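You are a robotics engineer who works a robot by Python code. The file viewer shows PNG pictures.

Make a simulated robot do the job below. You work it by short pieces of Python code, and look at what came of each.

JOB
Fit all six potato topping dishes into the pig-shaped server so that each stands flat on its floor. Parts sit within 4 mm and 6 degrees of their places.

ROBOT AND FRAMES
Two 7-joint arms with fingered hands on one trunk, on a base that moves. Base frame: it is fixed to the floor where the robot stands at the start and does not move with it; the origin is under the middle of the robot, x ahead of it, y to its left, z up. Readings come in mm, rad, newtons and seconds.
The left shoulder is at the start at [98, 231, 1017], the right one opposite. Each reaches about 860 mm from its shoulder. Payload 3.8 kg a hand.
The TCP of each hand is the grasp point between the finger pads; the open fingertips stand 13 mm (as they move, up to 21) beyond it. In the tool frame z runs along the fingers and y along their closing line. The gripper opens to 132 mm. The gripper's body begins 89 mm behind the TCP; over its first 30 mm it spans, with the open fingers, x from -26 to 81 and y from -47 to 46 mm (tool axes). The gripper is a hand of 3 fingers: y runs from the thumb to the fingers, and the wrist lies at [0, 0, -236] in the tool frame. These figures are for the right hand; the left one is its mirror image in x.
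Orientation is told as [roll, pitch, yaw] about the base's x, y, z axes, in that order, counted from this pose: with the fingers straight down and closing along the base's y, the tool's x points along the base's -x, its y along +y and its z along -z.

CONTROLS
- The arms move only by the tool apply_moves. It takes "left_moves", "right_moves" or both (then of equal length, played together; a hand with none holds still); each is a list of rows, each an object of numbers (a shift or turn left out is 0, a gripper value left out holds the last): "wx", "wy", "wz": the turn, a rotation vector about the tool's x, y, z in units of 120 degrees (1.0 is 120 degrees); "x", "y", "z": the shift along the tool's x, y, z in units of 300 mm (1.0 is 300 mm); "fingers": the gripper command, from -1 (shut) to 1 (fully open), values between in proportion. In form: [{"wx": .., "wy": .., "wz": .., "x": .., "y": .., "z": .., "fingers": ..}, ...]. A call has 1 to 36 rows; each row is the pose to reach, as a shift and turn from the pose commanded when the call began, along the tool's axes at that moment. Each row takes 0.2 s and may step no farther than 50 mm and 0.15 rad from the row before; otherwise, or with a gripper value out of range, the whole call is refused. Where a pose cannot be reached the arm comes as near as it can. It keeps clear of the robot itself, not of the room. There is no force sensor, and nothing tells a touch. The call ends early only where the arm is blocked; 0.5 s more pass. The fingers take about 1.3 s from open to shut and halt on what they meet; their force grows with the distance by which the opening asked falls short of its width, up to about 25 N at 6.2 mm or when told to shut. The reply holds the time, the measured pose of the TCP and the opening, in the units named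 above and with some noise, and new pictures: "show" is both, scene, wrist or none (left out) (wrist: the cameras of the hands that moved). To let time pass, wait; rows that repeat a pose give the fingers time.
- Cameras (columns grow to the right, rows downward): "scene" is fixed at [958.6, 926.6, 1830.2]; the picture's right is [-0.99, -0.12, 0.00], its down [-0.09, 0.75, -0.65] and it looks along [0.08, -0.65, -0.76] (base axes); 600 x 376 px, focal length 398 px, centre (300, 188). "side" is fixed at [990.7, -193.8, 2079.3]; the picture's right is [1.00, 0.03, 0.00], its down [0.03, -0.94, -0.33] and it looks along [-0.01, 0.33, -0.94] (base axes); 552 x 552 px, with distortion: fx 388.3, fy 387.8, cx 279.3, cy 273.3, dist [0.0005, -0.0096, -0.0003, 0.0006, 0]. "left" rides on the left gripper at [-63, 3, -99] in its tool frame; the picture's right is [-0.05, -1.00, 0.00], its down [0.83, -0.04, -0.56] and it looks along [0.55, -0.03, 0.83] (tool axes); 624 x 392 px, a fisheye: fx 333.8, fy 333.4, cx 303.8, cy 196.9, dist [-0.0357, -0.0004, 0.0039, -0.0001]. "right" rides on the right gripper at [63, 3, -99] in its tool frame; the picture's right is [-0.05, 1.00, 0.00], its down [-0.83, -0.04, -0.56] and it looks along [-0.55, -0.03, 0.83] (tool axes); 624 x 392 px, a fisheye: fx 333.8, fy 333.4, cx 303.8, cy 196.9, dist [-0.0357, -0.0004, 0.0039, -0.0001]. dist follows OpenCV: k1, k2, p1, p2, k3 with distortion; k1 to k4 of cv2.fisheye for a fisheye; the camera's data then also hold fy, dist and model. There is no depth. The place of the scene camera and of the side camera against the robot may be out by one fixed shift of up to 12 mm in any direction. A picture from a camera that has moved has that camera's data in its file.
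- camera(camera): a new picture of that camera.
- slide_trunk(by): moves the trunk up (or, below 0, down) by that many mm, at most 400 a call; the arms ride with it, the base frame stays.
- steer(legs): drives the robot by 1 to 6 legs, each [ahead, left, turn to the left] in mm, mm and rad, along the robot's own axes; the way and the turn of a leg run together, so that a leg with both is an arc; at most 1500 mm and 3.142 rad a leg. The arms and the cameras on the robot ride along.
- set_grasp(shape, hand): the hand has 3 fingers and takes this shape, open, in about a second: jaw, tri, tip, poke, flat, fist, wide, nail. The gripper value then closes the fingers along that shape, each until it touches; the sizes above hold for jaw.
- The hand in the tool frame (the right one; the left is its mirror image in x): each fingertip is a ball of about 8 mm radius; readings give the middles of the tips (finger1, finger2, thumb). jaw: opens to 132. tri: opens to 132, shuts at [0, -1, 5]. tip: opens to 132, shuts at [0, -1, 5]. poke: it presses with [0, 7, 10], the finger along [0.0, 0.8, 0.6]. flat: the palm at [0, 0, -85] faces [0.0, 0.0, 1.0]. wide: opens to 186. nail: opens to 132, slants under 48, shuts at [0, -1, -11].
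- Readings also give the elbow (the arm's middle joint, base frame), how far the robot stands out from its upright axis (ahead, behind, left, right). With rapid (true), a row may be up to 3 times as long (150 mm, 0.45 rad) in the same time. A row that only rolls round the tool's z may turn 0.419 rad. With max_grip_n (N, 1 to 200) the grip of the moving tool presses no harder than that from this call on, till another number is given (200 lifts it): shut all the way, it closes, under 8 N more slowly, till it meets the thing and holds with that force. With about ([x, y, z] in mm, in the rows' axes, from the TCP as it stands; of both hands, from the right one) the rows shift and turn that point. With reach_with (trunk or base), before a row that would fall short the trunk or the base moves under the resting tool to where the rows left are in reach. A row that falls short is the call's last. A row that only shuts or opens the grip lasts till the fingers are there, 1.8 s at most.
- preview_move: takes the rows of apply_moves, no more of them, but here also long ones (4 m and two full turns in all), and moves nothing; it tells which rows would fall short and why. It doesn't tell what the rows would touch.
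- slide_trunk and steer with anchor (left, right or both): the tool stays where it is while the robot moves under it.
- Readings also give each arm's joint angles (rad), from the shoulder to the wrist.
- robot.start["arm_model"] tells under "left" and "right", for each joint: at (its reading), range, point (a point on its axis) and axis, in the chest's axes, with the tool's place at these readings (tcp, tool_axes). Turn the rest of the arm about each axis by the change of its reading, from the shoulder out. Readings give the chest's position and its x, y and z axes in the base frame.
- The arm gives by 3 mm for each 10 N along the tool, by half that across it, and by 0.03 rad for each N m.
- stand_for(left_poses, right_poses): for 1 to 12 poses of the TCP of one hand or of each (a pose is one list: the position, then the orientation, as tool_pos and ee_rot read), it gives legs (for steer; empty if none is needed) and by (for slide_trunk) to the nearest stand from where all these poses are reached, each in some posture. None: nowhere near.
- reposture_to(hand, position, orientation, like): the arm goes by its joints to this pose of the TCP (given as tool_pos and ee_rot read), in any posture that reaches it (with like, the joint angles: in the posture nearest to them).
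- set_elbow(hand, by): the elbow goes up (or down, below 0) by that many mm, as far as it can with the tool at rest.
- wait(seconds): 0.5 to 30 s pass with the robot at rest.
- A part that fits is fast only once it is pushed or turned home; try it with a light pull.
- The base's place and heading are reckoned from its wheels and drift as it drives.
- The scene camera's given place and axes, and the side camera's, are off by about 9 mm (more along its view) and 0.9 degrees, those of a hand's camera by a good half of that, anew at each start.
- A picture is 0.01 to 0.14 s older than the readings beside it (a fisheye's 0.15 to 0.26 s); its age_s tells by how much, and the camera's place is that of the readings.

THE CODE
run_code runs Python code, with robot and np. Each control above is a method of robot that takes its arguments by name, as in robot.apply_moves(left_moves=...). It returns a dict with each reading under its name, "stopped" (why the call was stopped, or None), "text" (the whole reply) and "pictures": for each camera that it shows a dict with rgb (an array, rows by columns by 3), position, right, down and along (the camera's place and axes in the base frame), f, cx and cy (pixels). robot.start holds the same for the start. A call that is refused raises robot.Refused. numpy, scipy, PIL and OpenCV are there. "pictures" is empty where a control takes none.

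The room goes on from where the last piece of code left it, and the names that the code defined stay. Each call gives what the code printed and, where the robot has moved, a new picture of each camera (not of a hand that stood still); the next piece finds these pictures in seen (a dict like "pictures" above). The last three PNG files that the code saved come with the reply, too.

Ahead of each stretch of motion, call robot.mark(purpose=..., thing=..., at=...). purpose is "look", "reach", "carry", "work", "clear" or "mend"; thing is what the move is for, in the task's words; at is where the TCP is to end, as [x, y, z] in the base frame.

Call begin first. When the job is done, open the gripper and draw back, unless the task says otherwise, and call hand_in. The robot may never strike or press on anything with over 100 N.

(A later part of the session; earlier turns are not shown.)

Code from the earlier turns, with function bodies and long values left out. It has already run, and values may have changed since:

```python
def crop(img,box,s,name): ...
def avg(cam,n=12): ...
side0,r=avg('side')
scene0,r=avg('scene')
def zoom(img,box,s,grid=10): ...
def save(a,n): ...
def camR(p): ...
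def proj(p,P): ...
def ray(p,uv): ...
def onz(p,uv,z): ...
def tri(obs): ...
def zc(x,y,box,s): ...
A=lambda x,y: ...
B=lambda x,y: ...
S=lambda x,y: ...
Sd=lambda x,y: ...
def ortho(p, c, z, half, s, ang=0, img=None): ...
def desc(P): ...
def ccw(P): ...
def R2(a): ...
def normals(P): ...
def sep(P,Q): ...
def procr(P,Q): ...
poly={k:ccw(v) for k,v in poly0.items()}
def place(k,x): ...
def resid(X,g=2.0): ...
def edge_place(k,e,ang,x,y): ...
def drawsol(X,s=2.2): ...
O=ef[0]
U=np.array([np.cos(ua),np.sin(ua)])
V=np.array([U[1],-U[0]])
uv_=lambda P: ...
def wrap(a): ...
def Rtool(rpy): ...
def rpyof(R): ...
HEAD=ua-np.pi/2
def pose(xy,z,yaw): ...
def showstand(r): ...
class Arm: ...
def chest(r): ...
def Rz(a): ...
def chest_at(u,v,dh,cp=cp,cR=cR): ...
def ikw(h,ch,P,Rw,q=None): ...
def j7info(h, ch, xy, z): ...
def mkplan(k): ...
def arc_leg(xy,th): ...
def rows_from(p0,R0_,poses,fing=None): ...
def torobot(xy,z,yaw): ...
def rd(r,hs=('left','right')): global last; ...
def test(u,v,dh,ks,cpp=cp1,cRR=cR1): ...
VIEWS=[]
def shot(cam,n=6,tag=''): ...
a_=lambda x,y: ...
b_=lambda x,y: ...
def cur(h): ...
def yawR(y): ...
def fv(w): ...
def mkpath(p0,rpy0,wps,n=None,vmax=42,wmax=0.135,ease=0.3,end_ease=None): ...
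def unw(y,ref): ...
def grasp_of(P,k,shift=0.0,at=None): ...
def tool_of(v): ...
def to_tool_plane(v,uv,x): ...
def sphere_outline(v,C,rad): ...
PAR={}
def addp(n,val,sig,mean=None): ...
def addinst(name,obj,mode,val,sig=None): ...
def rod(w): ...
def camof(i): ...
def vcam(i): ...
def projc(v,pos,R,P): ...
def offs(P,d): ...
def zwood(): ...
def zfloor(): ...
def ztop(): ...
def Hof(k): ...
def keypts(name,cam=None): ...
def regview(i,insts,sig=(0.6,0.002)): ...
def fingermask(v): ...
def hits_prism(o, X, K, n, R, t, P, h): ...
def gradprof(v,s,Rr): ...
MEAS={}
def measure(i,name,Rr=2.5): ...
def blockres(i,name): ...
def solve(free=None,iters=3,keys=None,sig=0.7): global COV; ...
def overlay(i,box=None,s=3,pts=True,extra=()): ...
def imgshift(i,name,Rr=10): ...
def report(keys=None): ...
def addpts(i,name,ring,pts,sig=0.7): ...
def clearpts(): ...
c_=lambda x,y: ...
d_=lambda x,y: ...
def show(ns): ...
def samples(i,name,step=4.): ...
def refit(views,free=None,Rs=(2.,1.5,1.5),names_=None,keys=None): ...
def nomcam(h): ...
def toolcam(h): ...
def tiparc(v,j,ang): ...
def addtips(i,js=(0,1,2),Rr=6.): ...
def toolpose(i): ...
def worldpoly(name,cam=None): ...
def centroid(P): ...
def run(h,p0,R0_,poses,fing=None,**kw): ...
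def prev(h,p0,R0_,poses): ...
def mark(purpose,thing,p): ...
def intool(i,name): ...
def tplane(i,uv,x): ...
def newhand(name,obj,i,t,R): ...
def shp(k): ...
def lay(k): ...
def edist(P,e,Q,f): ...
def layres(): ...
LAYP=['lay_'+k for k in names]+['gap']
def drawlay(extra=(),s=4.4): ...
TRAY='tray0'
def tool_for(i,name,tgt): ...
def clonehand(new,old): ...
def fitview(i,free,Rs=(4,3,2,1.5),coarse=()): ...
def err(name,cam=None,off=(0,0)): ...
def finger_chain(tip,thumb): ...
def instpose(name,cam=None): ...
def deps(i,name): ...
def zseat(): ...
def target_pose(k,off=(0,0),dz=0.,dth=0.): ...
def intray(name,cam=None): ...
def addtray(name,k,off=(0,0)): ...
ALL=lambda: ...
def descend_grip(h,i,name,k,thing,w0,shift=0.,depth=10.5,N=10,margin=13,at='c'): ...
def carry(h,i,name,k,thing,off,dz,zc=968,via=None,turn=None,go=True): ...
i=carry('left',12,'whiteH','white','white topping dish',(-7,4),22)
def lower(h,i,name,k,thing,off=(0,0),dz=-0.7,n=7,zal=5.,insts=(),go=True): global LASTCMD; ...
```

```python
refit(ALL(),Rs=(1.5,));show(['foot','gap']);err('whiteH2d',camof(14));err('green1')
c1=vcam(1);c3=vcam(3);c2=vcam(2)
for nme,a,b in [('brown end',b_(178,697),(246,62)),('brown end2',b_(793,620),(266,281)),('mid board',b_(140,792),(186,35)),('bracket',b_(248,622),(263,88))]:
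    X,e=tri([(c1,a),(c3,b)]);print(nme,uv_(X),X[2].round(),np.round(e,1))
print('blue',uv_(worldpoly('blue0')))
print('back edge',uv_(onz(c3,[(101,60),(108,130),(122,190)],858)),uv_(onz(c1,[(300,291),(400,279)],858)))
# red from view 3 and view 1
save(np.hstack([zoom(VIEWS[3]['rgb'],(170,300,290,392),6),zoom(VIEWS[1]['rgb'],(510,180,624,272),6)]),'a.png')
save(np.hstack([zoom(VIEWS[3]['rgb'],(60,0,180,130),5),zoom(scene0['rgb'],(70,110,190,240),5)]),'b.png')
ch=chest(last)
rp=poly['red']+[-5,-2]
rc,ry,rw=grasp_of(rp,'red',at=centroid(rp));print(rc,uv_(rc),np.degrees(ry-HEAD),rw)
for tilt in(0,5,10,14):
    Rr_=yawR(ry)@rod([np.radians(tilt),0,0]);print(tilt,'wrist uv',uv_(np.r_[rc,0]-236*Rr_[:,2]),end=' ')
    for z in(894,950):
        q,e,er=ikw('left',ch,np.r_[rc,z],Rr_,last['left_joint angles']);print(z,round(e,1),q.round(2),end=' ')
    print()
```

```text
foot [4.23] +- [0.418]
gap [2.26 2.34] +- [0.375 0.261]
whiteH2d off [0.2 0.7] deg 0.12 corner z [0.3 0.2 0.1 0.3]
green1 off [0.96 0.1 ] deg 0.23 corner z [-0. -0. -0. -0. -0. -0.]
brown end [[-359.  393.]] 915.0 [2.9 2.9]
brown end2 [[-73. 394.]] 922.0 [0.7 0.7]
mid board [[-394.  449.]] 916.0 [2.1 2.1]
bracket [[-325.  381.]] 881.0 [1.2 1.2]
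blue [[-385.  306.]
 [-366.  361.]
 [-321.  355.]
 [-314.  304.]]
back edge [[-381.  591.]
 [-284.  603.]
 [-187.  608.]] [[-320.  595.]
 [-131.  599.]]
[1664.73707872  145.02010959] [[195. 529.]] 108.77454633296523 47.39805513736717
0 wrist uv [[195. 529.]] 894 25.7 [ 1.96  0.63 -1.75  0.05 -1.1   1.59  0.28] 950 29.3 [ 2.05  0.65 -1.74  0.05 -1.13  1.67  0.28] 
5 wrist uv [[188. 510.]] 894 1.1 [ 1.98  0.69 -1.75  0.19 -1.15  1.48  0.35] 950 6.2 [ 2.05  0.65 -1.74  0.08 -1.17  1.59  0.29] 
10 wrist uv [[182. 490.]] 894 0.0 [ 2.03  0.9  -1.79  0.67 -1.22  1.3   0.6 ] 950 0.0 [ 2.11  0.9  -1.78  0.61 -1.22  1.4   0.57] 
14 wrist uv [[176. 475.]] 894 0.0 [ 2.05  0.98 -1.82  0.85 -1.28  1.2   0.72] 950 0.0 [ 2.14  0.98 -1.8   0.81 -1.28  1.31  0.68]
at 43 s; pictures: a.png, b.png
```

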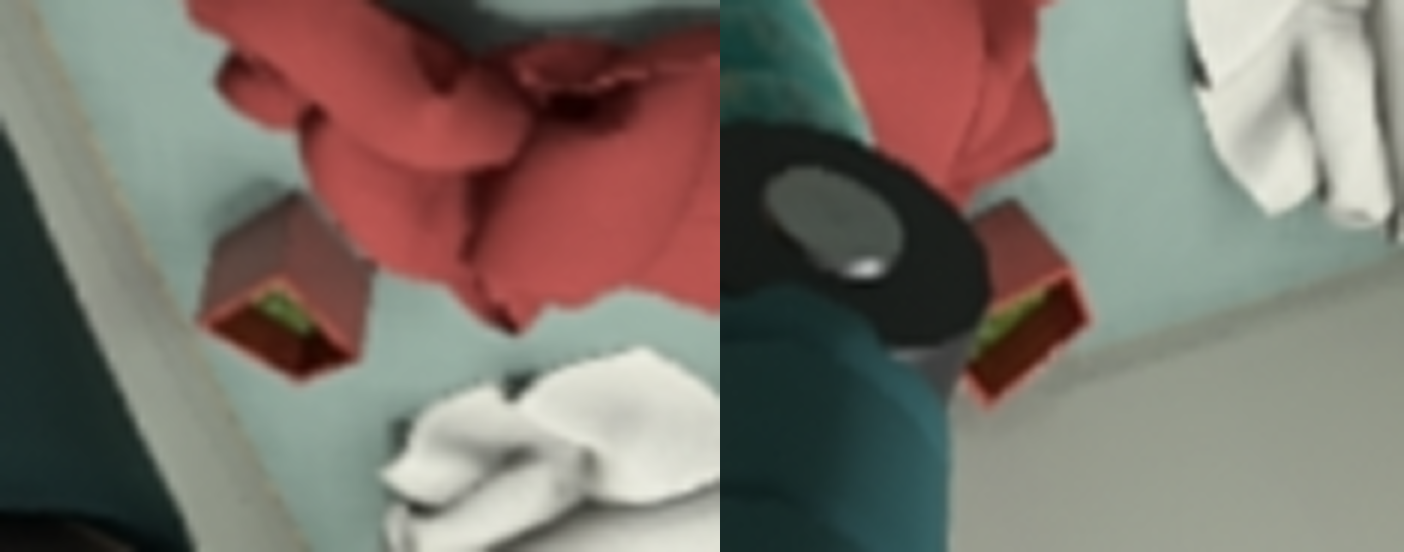

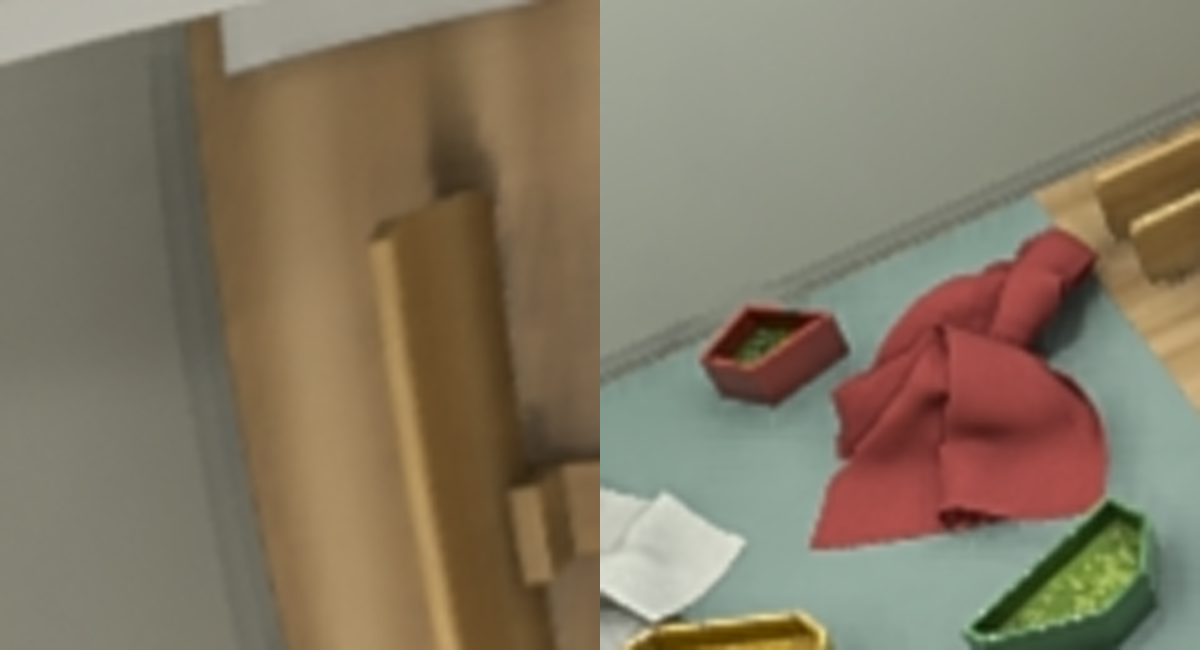

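```python
def tiltR(yaw,deg): return yawR(yaw)@rod([np.radians(deg),0,0])
p1,R1=toolpose(14);e1=rpyof(R1)
Rr_=tiltR(ry,8);er_=rpyof(Rr_);er_[2]=unw(er_[2],e1[2]);ph=np.r_[rc,894]-70*Rr_[:,2]
via=np.r_[O+90*U+330*V,990]
PL=mkpath(p1,e1,[(p1+[0,0,35],e1),(np.r_[p1[:2]*.8+via[:2]*.2,975],e1*.85+er_*.15),(via,e1*.35+er_*.65),(ph,er_)],vmax=42,ease=.25);n=len(PL)
W_=worldpoly('blue0');bc,by_,bw=grasp_of(W_[:,:2],'blue',at=centroid(W_[:,:2]));print(bc,uv_(bc),bw,np.degrees(by_))
p2,R2_=toolpose(11);e2=rpyof(R2_);Rb_=tiltR(by_,6);eb=rpyof(Rb_);pb=np.r_[bc,894]-100*Rb_[:,2]
PR=mkpath(p2,e2,[(pb,eb)],n=n)
rowsL=rows_from(p1,R1,PL,[fv(72)]*n);rowsR=rows_from(p2,R2_,PR,[fv(w) for w in np.interp(np.arange(n),[3,n-3],[132,78])])
t=robot.preview_move(left_moves=rowsL,right_moves=rowsR)['text'];print(n,t[:250])
if 'every row' in t:
    mark('clear','white topping dish',p1+[0,0,35])
    r=robot.apply_moves(left_moves=[{'fingers':fv(72)}]);rd(r,('left',))
    mark('reach','red and blue topping dishes',ph)
    r=robot.apply_moves(left_moves=rowsL,right_moves=rowsR);rd(r);print('right elbow uv',uv_(np.array(r['right_elbow'])))
    shot('left',tag='hover red');shot('right',tag='hover blue')
```

```text
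[1134.81217372  -83.45460036] [[-347.  331.]] 53.237928442524364 45.1479362052619
18 every row is in reach
left fingertips at the last pose, as now bent (base frame): [[1632.0, 175.0, 951.0], [1621.0, 154.0, 951.0], [1689.0, 131.0, 961.0]]
right fingertips at the last pose, as now bent (base frame): [[1068.0, -34.0, 981.0], [1085.0, 
stopped None t 43.8
left [1167.1, 131.9, 898.5] [0.004, 0.014, 0.846] w 71.2 q [2.337, 0.6, -1.705, 1.749, -1.22, 1.201, 1.724] elb [1367.1, 334.9, 1228.9]
base [952.4, 498.9, -0.915] chest [974.1, 472.9, 1098.9] trunk [-397.0, 85.0]
stopped None t 47.8
left [1656.0, 149.6, 959.9] [-0.131, -0.001, 1.085] w 71.3 q [2.119, 0.894, -1.74, 0.585, -1.229, 1.48, 0.55] elb [1453.8, 405.2, 1179.3]
right [1127.7, -76.7, 993.2] [-0.101, -0.001, 0.792] w 75.1 q [2.147, 1.201, -1.449, 1.593, 1.805, -1.539, -2.419] elb [813.7, -17.2, 1205.5]
base [952.4, 499.0, -0.915] chest [973.8, 472.8, 1097.8] trunk [-397.0, 85.0]
right elbow uv [[-535.   63.]]
view 15 left hover red [1672.1  212.5 1058. ] [0. 0. 0.] [0. 0. 0.]
view 16 right hover blue [1074.7 -111.7 1091.3] [0. 0. 0.] [0. 0. 0.]
at 48 s; pictures: scene, right, left, side
```

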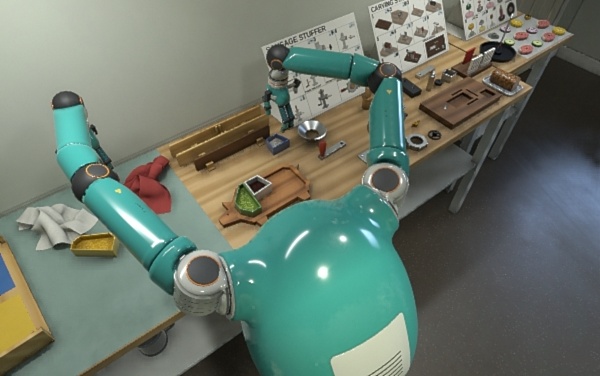

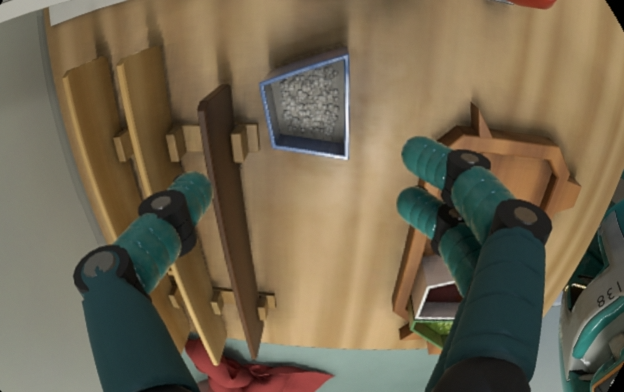

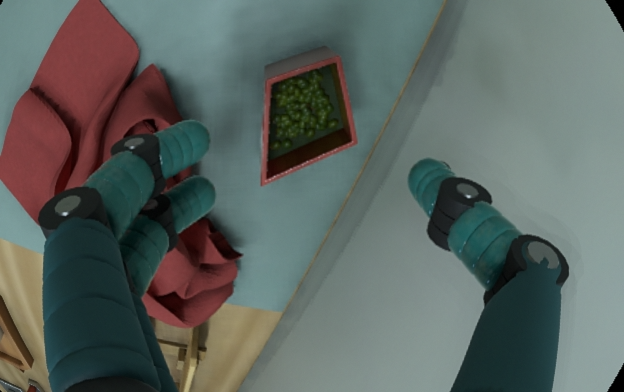

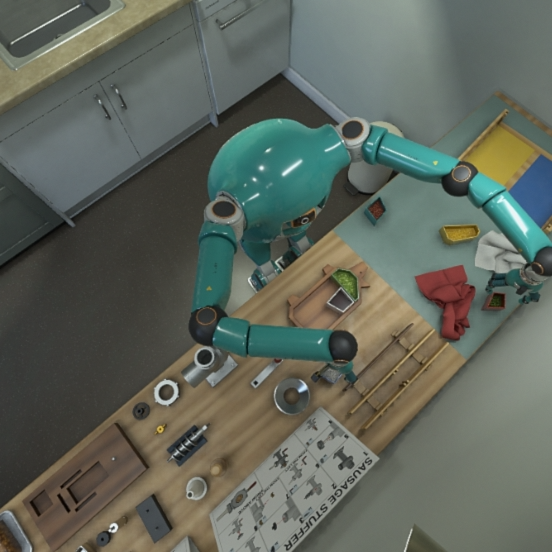

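```python
t,Rd=instpose('whiteH2d',camof(14));addinst('white1','white','tray',[t[0],t[1],np.arctan2(Rd[1,0],Rd[0,0])],[2,2,.03])
regview(16,['blue0','tray0','white1','green1']);fitview(16,['v16'],coarse=['blue0'],Rs=(3,2))
regview(15,['red0'])
addpts(15,'red0',0,[(264.8,80.5),(340.5,55),(357.5,142.5),(260.8,185.5)]);solve(['pose_red0','shape_red']+LAYP,3,keys=[]);clearpts()
fitview(15,['pose_red0','shape_red']+LAYP,Rs=(2,1.5))
refit(ALL(),Rs=(2,1.5));report([k for k in MEAS if k[0]>=15]);show(['v15','v16','gap','he_right','he_left']);err('white1');err('green1')
for k in('red','blue'):print(k,*desc(shp(k)))
print(layres().round(1))
c16=vcam(16);c1=vcam(1);c3=vcam(3)
for nme,a in[('end',[(c16,(199,106)),(c3,(246,62)),(c1,b_(178,697))])]:
    X,e=tri(a);print(nme,uv_(X),X[2].round(),np.round(e,1))
print('board near top edge',uv_(onz(c16,[(203,106),(214,160),(230,240)],918)),'base',uv_(onz(c16,[(231,87),(240,180)],862)))
print('blue',uv_(worldpoly('blue0')),'red',uv_(worldpoly('red0')))
print('back edge',uv_(onz(vcam(15),[(420,60),(360,172),(300,280)],858)))
save(np.hstack([overlay(15,(240,30,380,200),5),overlay(16,(190,30,360,200),5)]),'a.png')
```

```text
shift blue0 (np.float64(-1.0), np.float64(0.5)); (16, 'blue0') 181 med 0.41 in 0.67 | (16, 'tray0') 95 med 0.47 in 0.61 | (16, 'white1') 34 med 0.40 in 0.74 | (16, 'green1') 28 med 0.61 in 0.50 | 
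(15, 'red0') 174 med 0.13 in 0.95 | 
(16, 'blue0') 180 med 0.38 in 0.71 | (16, 'tray0') 92 med 0.41 in 0.76 | (16, 'white1') 33 med 0.26 in 0.94 | (16, 'green1') 27 med 0.57 in 0.59 | (15, 'red0') 174 med 0.13 in 0.95 | 
v15 [ 0.000e+00  5.000e-04 -1.067e-01 -3.000e-04  1.000e-04  0.000e+00] +- [0.6   0.6   0.571 0.002 0.002 0.002]
v16 [-2.184e-01  3.218e-01 -3.685e-01 -1.800e-03  2.000e-04  1.500e-03] +- [0.431 0.384 0.43  0.001 0.002 0.001]
gap [2.2  2.41] +- [0.321 0.245]
he_right [-1.8924e+00  4.5120e-01 -9.3652e+00  6.5000e-03 -2.5000e-03  5.0000e-04] +- [0.521 0.526 0.798 0.002 0.002 0.002]
he_left [-1.4886e+00  2.5536e+00  1.9718e+00 -3.1000e-03 -5.0000e-04  9.0000e-04] +- [0.291 0.461 0.702 0.001 0.001 0.001]
white1 off [0.26 1.24] deg -0.09 corner z [0. 0. 0. 0.]
green1 off [1.01 0.13] deg 0.17 corner z [0. 0. 0. 0. 0. 0.]
red c [-0. -0.] L [57.7 49.4 37.3 59.7] ang [ 61. 100.  86. 113.] area 2428
blue c [0. 0.] L [57.8 45.6 51.3 71.3] ang [ 73. 101. 106.  80.] area 3096
[-0.  -0.1 -0.1  0.  -0.   0.   0.   0.   0.   0.1 -0.3 -0.  -0.   0.1
 -0.1 -0.1 -0.2 -0.2  0.   0.2  0.2  0.   0.2  0.   0.1  0.1  0.1  0.1
 -0.1  0.  -0.1  0.  -0.2  0.2 -0.2  0.1 -0.1  0.   0.  -0.1  0.1  0.1
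  0.   0.1  0. ]
end [[-359.  393.]] 917.0 [2.4 4.  2.2]
board near top edge [[-357.  392.]
 [-320.  390.]
 [-252.  389.]] base [[-354.  392.]
 [-271.  394.]]
blue [[-385.  306.]
 [-366.  361.]
 [-321.  355.]
 [-314.  304.]] red [[151. 518.]
 [192. 559.]
 [232. 530.]
 [208. 501.]]
back edge [[249. 594.]
 [158. 591.]
 [ 41. 589.]]
at 48 s; pictures: a.png
```

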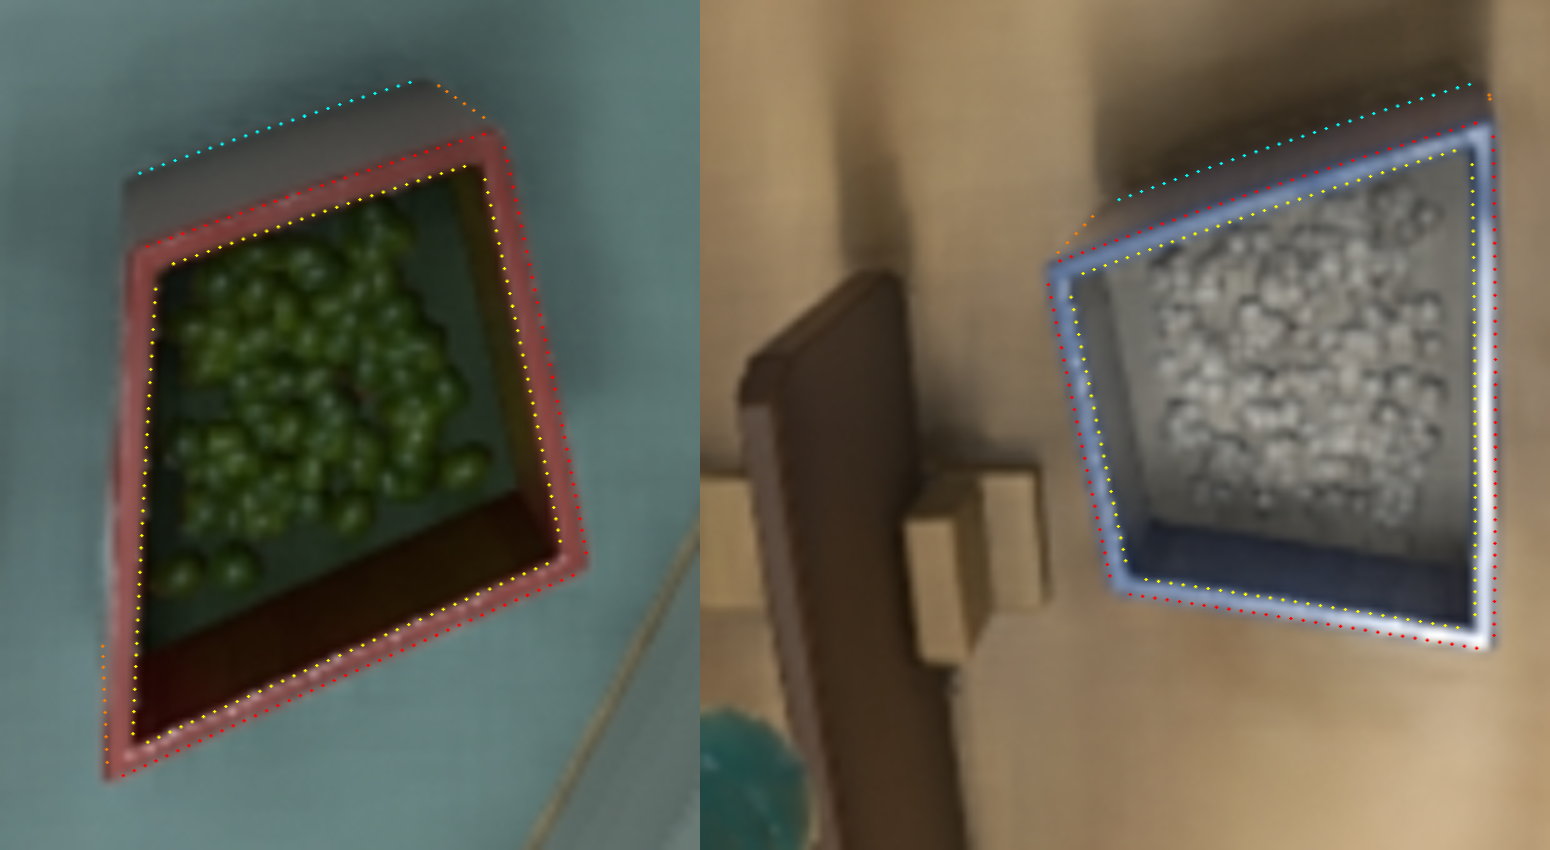

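```python
def descend_grip(h,i,name,k,thing,w0,shift=0.,depth=10.5,N=10,margin=13,at='c',tilt=0.,dy=0.,go=True):
    W_=worldpoly(name);c,y,w=grasp_of(W_[:,:2],k,shift,at=centroid(W_[:,:2]) if at=='c' else None)
    Rg=tiltR(y,tilt);pg=np.r_[c,W_[0,2]-depth]-4.8*Rg[:,2]+dy*yawR(y)[:,1];pg=fromworld(pg);Rg=fromworldR(Rg)
    p0,R0_=toolpose(i);p0=fromworld(p0);R0_=fromworldR(R0_);e0=rpyof(R0_);e=rpyof(Rg);e[2]=unw(e[2],e0[2])
    P=mkpath(p0,e0,[(pg+[0,0,28],e),(pg,e)],n=max(6,int((p0[2]-pg[2])/11)));print('grasp',pg,np.degrees(y),w)
    if not prev(h,p0,R0_,P) or not go: return None
    mark('reach',thing,P[-1][0]);n=len(P)
    F=[fv(x) for x in np.interp(np.arange(n),[0,n*.4],[w0,min(w+margin,132)])]
    r=run(h,p0,R0_,P,F)
    if r['stopped'] or np.linalg.norm(np.array(r[h+'_tool_pos'])-pg)>5: print('NOT THERE');return None
    r=robot.apply_moves(**{h+'_moves':[{'fingers':-1}]},max_grip_n=N);rd(r,(h,));print(r[h+'_fingertips'])
    v=shot(h,tag='gripped '+k);j=len(VIEWS)-1;regview(j,[])
    newhand(k+'H',k,j,*instpose(name));VIEWS[j]['insts']=[k+'H']
    fitview(j,['pose_'+k+'H'],coarse=[k+'H']);print(intool(j,k+'H').round(1),worldpoly(k+'H',camof(j))[:,2].round(1));save(overlay(j,(120,0,520,320),3),'a.png')
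    return j
def fromworld(p): return p
def fromworldR(R): return R
j=descend_grip('right',16,'blue0','blue','blue topping dish',78,depth=12,margin=13,tilt=6,dy=0.5)
print(uv_(np.array(last['right_elbow'])))
```

```text
grasp [1134.3437418   -82.85960143  893.52235319] 45.24438940047307 53.1895074577982
9 rows: every row is in reach
stopped None t 50.1
right [1133.4, -81.4, 913.1] [-0.078, 0.015, 0.791] w 65.2 q [2.011, 1.143, -1.494, 1.587, 1.716, -1.417, -2.41] elb [829.3, -24.9, 1171.5]
base [952.4, 498.9, -0.915] chest [972.4, 475.3, 1099.5] trunk [-397.0, 85.0]
[[11.6, 39.4, 0.5], [-12.1, 41.2, 5.8], [0.3, -42.1, 4.2]]
NOT THERE
[[-529.   79.]]
at 50 s; pictures: scene, right, side
```

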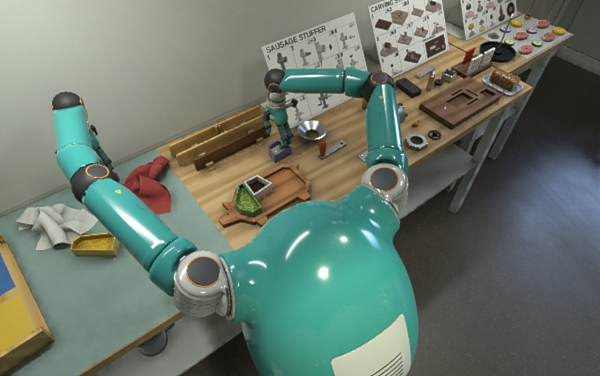

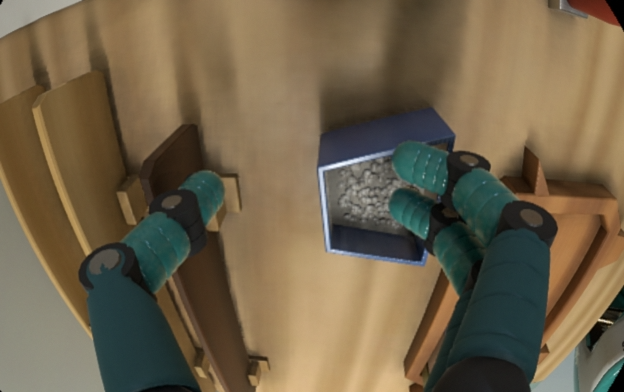

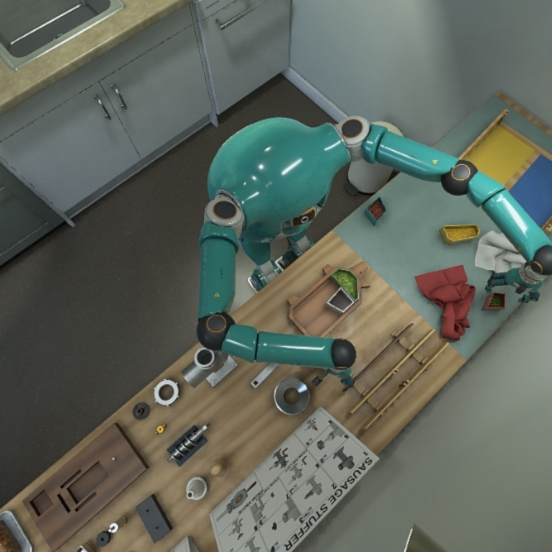

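```python
v=shot('right',tag='mishap');i=len(VIEWS)-1;regview(i,[]);PAR['v%d'%i][:]=PAR['v16']
K=keypts('blue0')
save(overlay(i,(100,60,560,320),3,extra=[(K[:4],(255,0,0)),(K[8:12],(0,255,255))]),'a.png')
sc=robot.camera(camera='scene')['pictures']['scene'];sd=robot.camera(camera='side')['pictures']['side']
save(np.vstack([np.hstack([zoom(scene0['rgb'],(235,100,335,180),7),zoom(sc['rgb'],(235,100,335,180),7)]),np.hstack([zoom(side0['rgb'],(290,330,390,410),7),zoom(sd['rgb'],(290,330,390,410),7)])]),'b.png')
print(last['text'][-600:])
```

```text
view 17 right mishap [1083.1 -117.8 1011.7] [0. 0. 0.] [0. 0. 0.]
, 913.1]
right_ee_rot: [-0.078, 0.015, 0.791]
right_gripper_width: 65.2
right_shape: jaw
right_fingertips: [[11.6, 39.4, 0.5], [-12.1, 41.2, 5.8], [0.3, -42.1, 4.2]]
right_joint angles: [2.011, 1.143, -1.494, 1.587, 1.716, -1.417, -2.41]
right_elbow: [829.3, -24.9, 1171.5]
right joints allow a turn about the tool's z of: [5.411, -0.524]
trunk travel left (down, up): [-397.0, 85.0]
robot x, y, heading: [952.4, 498.9, -0.915]
stands out: [769.0, 280.0, 422.0, 489.0]
chest position: [972.4, 475.3, 1099.5]
chest axes: [[0.554, -0.7279, -0.404], [0.7956, 0.6058, -0.0006], [0.2452, -0.3211, 0.9148]]
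at 50 s; pictures: a.png, b.png
```

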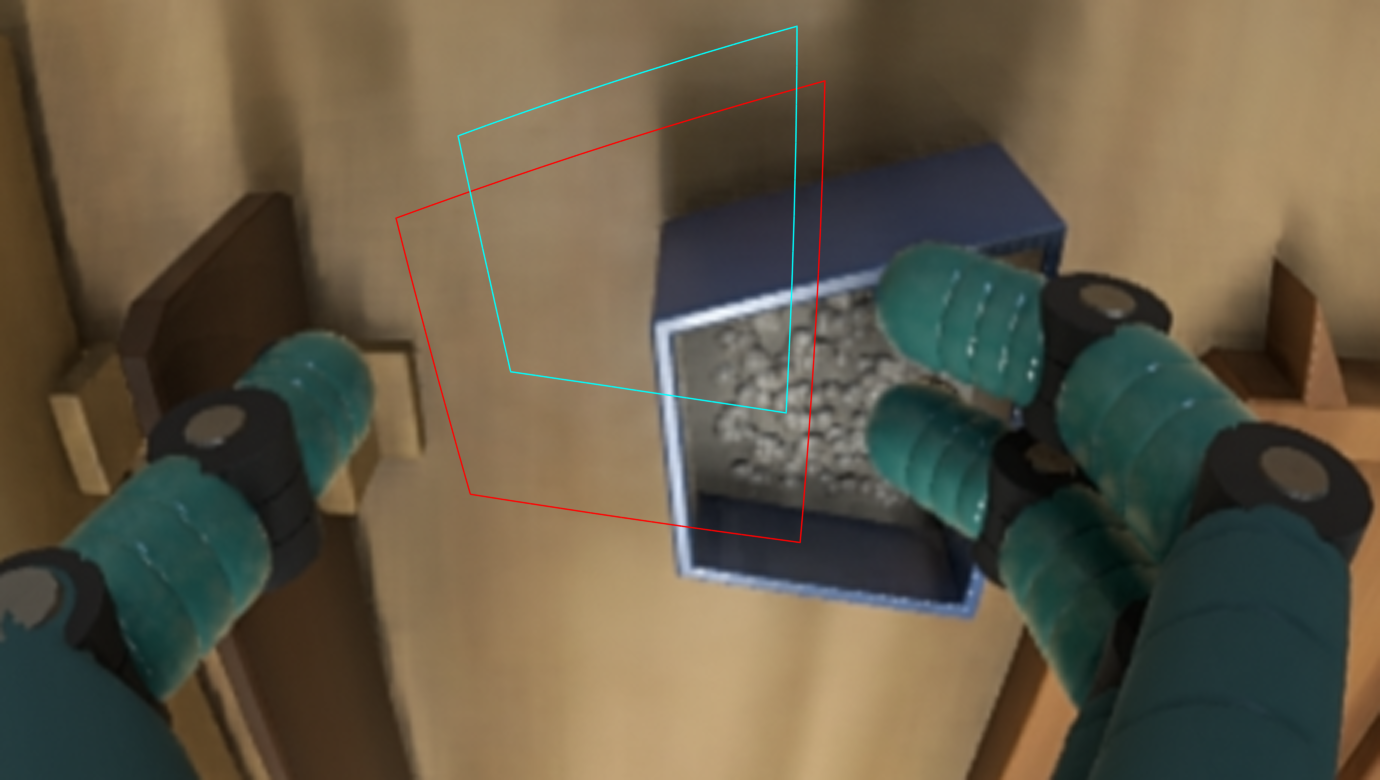

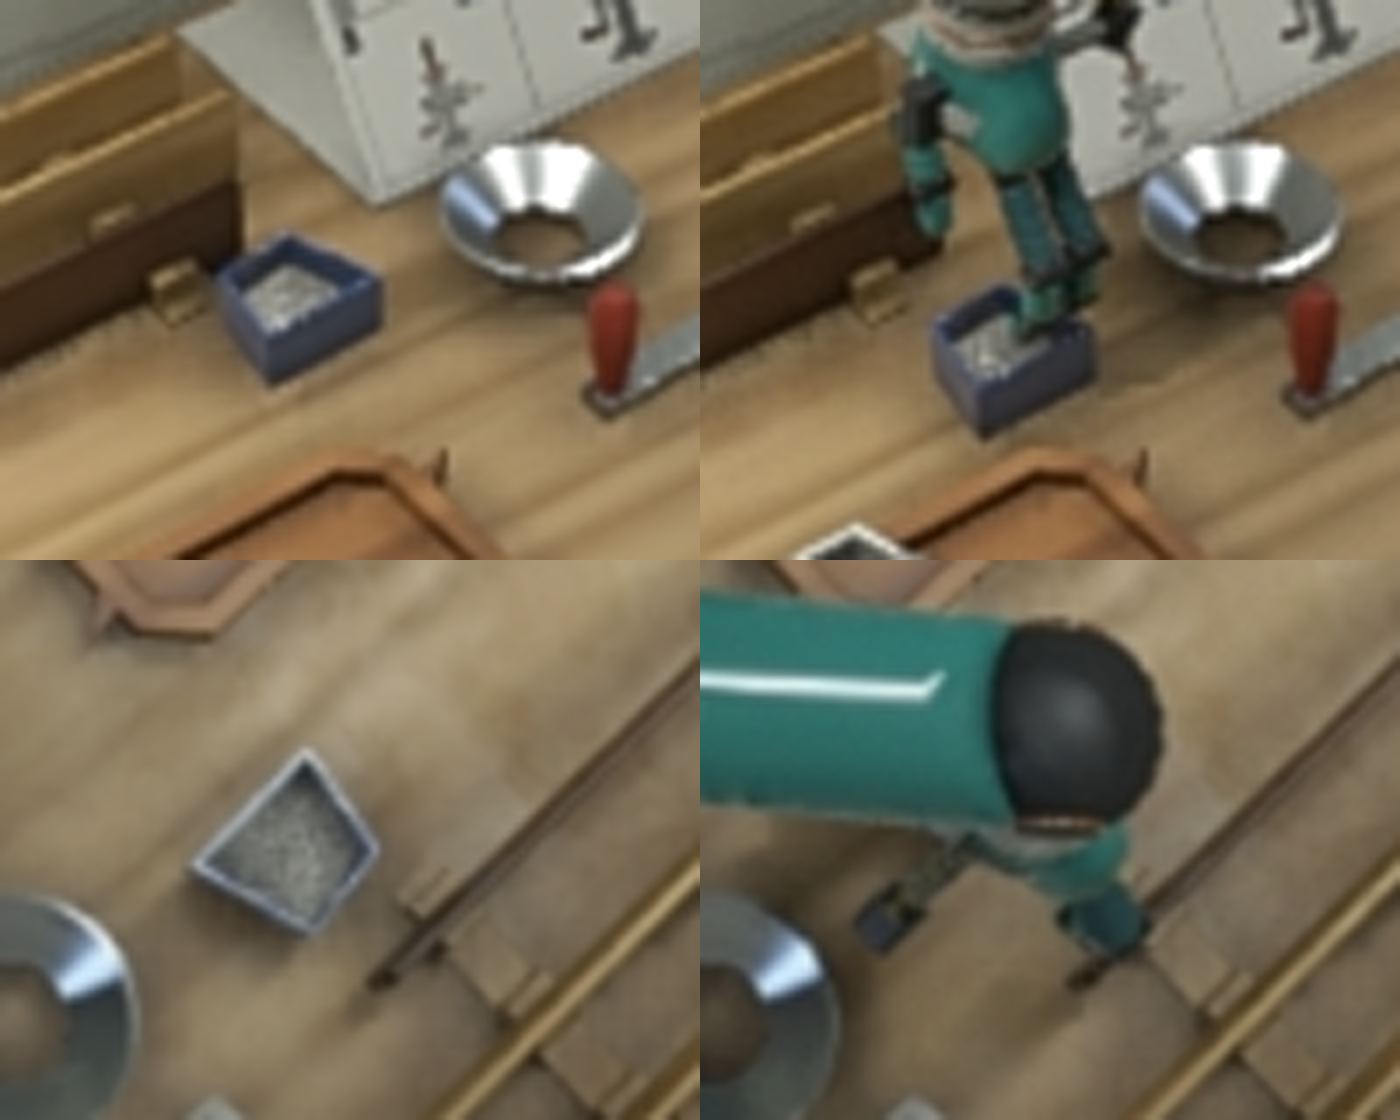

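```python
x0=PAR['pose_blue0'].copy();cv_=vcam(i)
q=onz(cv_,[zc(655,322,(100,60),3),zc(1066,226,(100,60),3),zc(974,617,(100,60),3),zc(677,576,(100,60),3)],worldpoly('blue0')[0,2])[:,:2]
W0=worldpoly('blue0')[:,:2];sh=q.mean(0)-W0.mean(0);q=np.array([q[np.argmin(np.linalg.norm(q-sh-w,axis=1))] for w in W0])
th_,t_=procr(shp('blue'),q);print(sh,uv_(q),np.degrees(th_-x0[2]),*desc(q))
addinst('blue1','blue','wood',np.r_[t_,th_])
W_=worldpoly('blue0');c_old,y_old,_=grasp_of(W_[:,:2],'blue',at=centroid(W_[:,:2]))
Rg=tiltR(y_old,6);pg=np.array([1134.34,-82.86,893.52]);eg=rpyof(Rg)
W_=worldpoly('blue1');bc,by_,bw=grasp_of(W_[:,:2],'blue',at=centroid(W_[:,:2]));print(bc,np.degrees(by_))
Pm=[(pg+[0,0,20],Rg),(pg+[0,0,32],Rg)]+mkpath(pg+[0,0,32],eg,[(pg+[-2,3,46],eg),(np.r_[bc,945],[0,0,by_])],n=6,ease=.05,end_ease=.4)
F=[None,None,None]+[fv(w) for w in(70,75,80,84,84)]
if prev('right',pg,Rg,Pm):
    mark('mend','blue topping dish',Pm[-1][0]);run('right',pg,Rg,Pm,F)
    shot('right',tag='hover blue again');i=len(VIEWS)-1;regview(i,['blue1','tray0'])
    fitview(i,['v%d'%i,'pose_blue1'],coarse=['blue1','tray0']);print(PAR['pose_blue1'],np.r_[t_,th_]);show(['v%d'%i]);save(overlay(i,None,2),'a.png')
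```

```text
[-11.26986686  34.84403864] [[-368.  272.]
 [-351.  327.]
 [-306.  323.]
 [-298.  272.]] -1.9171392535979939 c [1124.  -48.] L [57.1 45.4 51.4 70.3] ang [ 73. 102. 104.  81.] area 3050
[1123.76613509  -48.70809322] 43.32725014687506
8 rows: every row is in reach
stopped None t 52.2
right [1124.1, -49.5, 945.0] [-0.006, 0.004, 0.75] w 81.0 q [2.089, 1.166, -1.485, 1.648, 1.819, -1.517, -2.318] elb [823.9, -20.3, 1189.1]
base [952.4, 499.0, -0.915] chest [973.7, 471.0, 1098.0] trunk [-397.0, 85.0]
[[12.5, 48.9, 5.2], [-11.8, 49.6, 5.0], [0.5, -50.9, 3.7]]
view 18 right hover blue again [1075.6  -87.8 1042.6] [0. 0. 0.] [0. 0. 0.]
shift blue1 (np.float64(1.5), np.float64(1.0)); shift tray0 (np.float64(0.0), np.float64(0.5)); (18, 'blue1') 222 med 0.32 in 0.68 | (18, 'tray0') 158 med 0.41 in 0.74 | 
[ 1.12392260e+03 -4.73614090e+01 -4.03946884e-02] [ 1.12414913e+03 -4.82037739e+01 -3.90008676e-02]
v18 [-0.0538  0.1022 -0.2557 -0.0009 -0.0004  0.0007] +- [0.35  0.281 0.207 0.001 0.001 0.001]
at 52 s; pictures: scene, right, side, a.png
```

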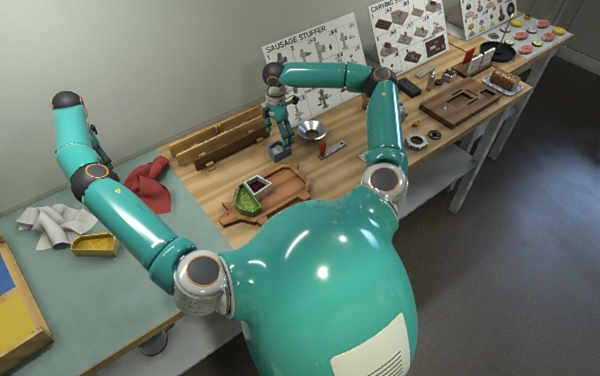

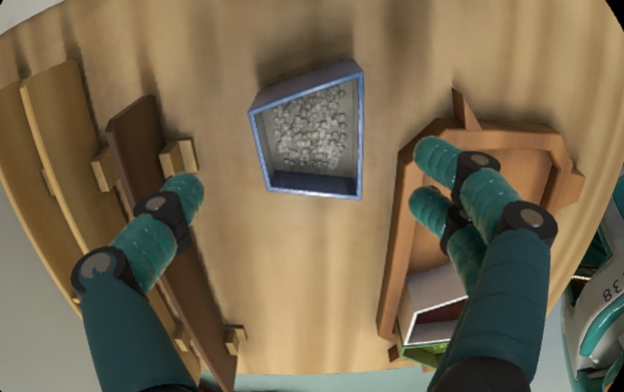

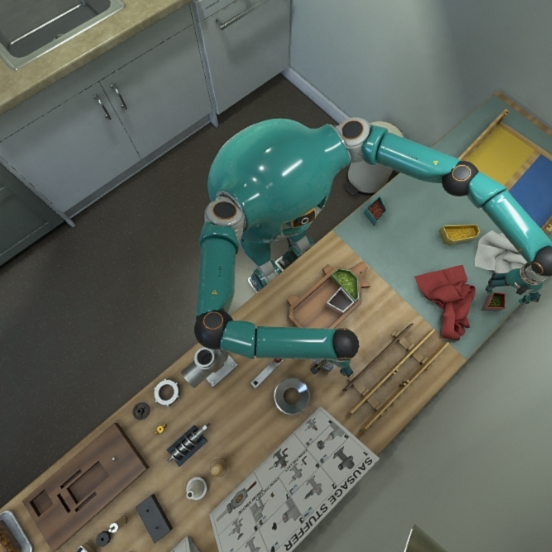

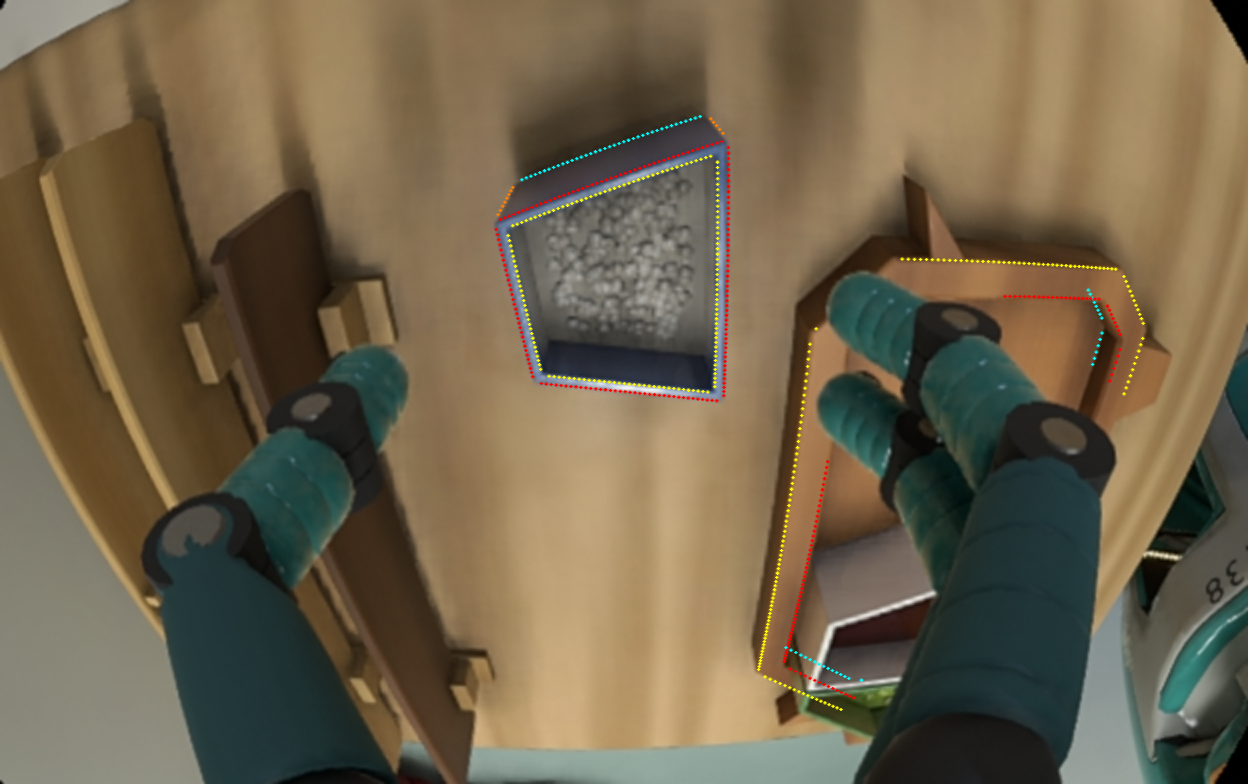

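```python
VIEWS[18]['insts']=['blue1','tray0','white1','green1'];refit(ALL(),Rs=(2,1.5));print(*desc(shp('blue')))
j=descend_grip('right',18,'blue1','blue','blue topping dish',84,depth=10.5,margin=20)
print(uv_(np.array(last['right_elbow'])))
```

```text
c [0. 0.] L [58.  45.5 51.5 71.3] ang [ 73. 102. 106.  80.] area 3102
grasp [1123.69747572  -47.87296501  894.89663111] 43.26167281560363 53.34401646179468
6 rows: every row is in reach
stopped None t 53.8
right [1123.4, -49.1, 896.9] [0.001, -0.003, 0.758] w 72.3 q [2.004, 1.145, -1.518, 1.663, 1.765, -1.422, -2.316] elb [827.5, -26.0, 1171.0]
base [952.4, 498.9, -0.915] chest [973.2, 473.8, 1101.2] trunk [-397.0, 85.0]
[[12.0, 44.5, 5.3], [-12.3, 44.0, 4.9], [-0.2, -46.1, 4.4]]
stopped None t 55.5
right [1123.5, -49.3, 896.6] [0.001, -0.003, 0.758] w 49.6 q [2.002, 1.145, -1.518, 1.663, 1.765, -1.421, -2.318] elb [827.5, -26.0, 1171.0]
base [952.4, 498.9, -0.915] chest [973.2, 473.7, 1101.2] trunk [-397.0, 85.0]
[[12.3, 32.8, 4.4], [-11.9, 32.7, 4.1], [-0.2, -32.9, 4.9]]
view 19 right gripped blue [1075.2  -89.   994.7] [0. 0. 0.] [0. 0. 0.]
shift blueH (np.float64(0.5), np.float64(2.0)); (19, 'blueH') 243 med 0.24 in 0.78 | 
[[ 36.1  26.9  -5.3]
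 [ 19.  -28.5  -5.5]
 [-26.3 -24.1  -5.3]
 [-35.3  26.6  -5. ]] [901.7 901.9 901.7 901.5]
[[-531.   79.]]
at 55 s; pictures: scene, right, side, a.png
```

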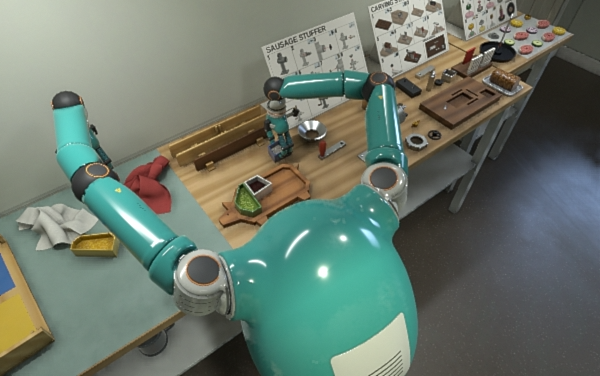

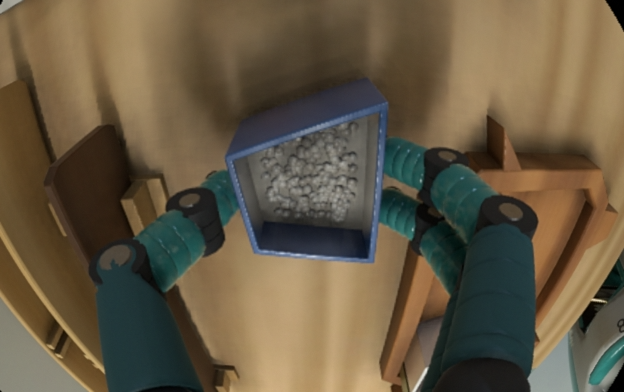

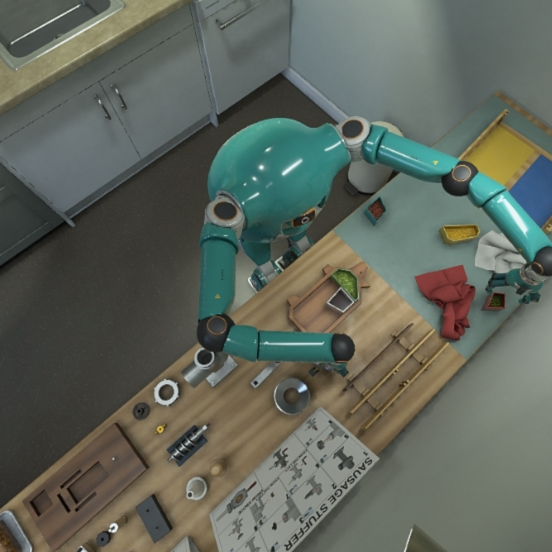

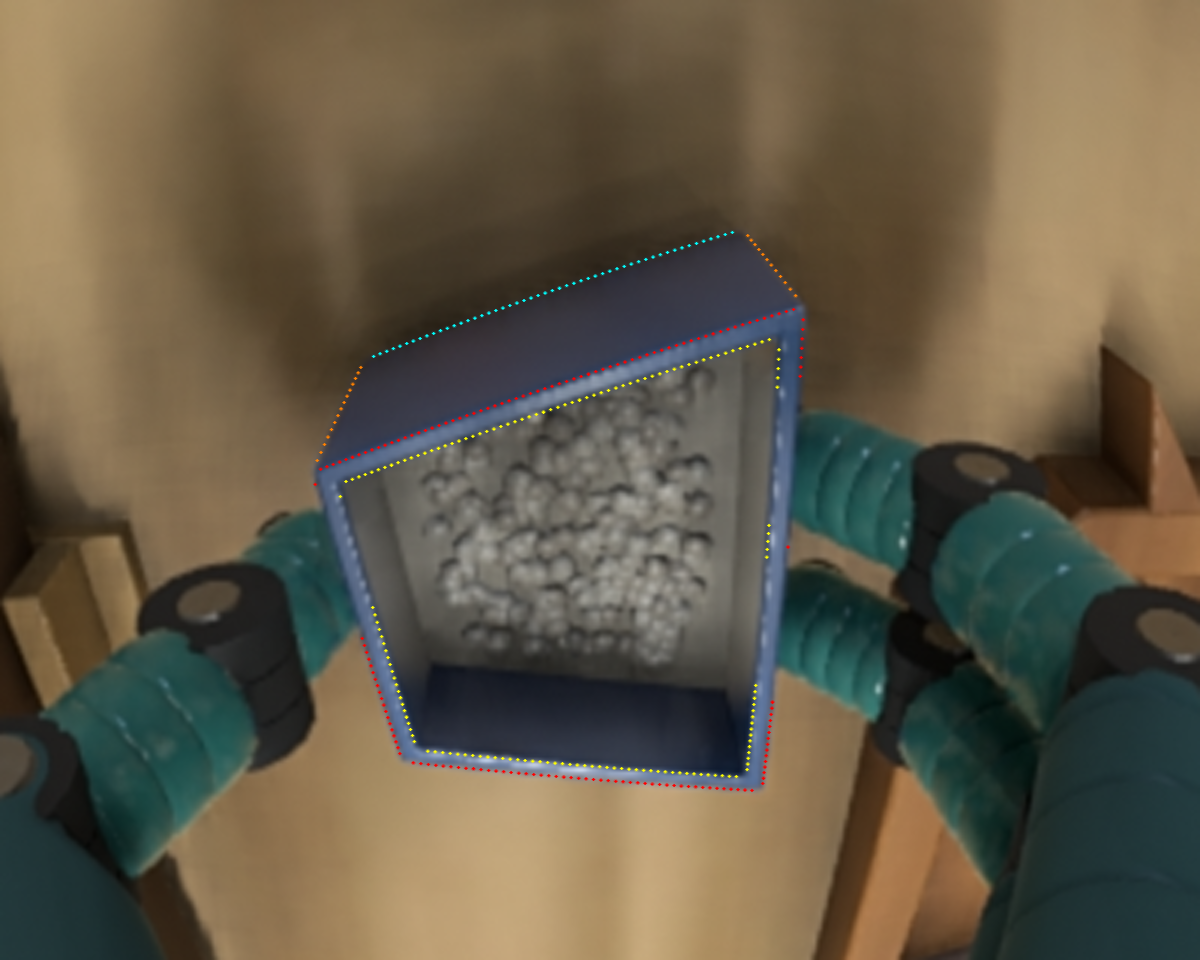

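```python
def carry(h,i,name,k,thing,off,dz,zc=968,turn=None,go=True,wps_f=None):
    p0,R0_=toolpose(i);p0=fromworld(p0);R0_=fromworldR(R0_);e0=rpyof(R0_)
    pt,Rt=tool_for(i,name,target_pose(k,off,dz=dz));pt=fromworld(pt);Rt=fromworldR(Rt);et=rpyof(Rt);et[2]=unw(et[2],e0[2]+(turn or 0));et[:2]=e0[:2]
    f=lambda s:e0+(et-e0)*s;g=lambda s,z:np.r_[(p0+(pt-p0)*s)[:2],z]
    wps=[(p0+[0,0,30],e0),(g(.12,zc-5),f(.15)),(g(.5,zc+4),f(.58)),(g(.93,zc),f(.97)),(g(1,max(pt[2]+8,zc-22)),et),(pt,et)] if wps_f is None else wps_f(p0,pt,f,g)
    P=mkpath(p0,e0,wps,vmax=38,wmax=.142,ease=.16);print(pt,np.degrees(et[2]-e0[2]))
    if not prev(h,p0,R0_,P) or not go: return None
    mark('carry',thing,pt);run(h,p0,R0_,P)
    shot(h,tag=k+' over tray');return len(VIEWS)-1
def overtray(i,name,insts):
    nn=name+'2';clonehand(nn,name);regview(i,[nn,TRAY]+insts);fitview(i,['v%d'%i,'pose_'+nn],coarse=[TRAY]+insts[:1])
    refit(ALL(),Rs=(2,1.5));report([k for k in MEAS if k[0]==i]);show(['v%d'%i,'foot','gap'])
    for o in insts:err(o)
    err(nn,camof(i));print(intool(i,nn).round(1));save(overlay(i,None,2),'a.png')
i=carry('right',19,'blueH','blue','blue topping dish',(-7,4),22,zc=952,turn=-np.pi)
if i: print(uv_(np.array(last['right_elbow'])));overtray(i,'blueH',['white1','green1'])
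```

```text
[1118.72838797   86.72743046  923.40514347] -180.1670191758312
28 rows: right hand would fall short: row 27, 28 (row 27: joint 6, 7 at its end (1 is at the shoulder); short by 5.0 mm and 1.937 rad; another posture of the arm reaches the last pose; with reach_with the robot looks for a place from which the rows are in reach)
at 55 s; pictures: scene, side
```

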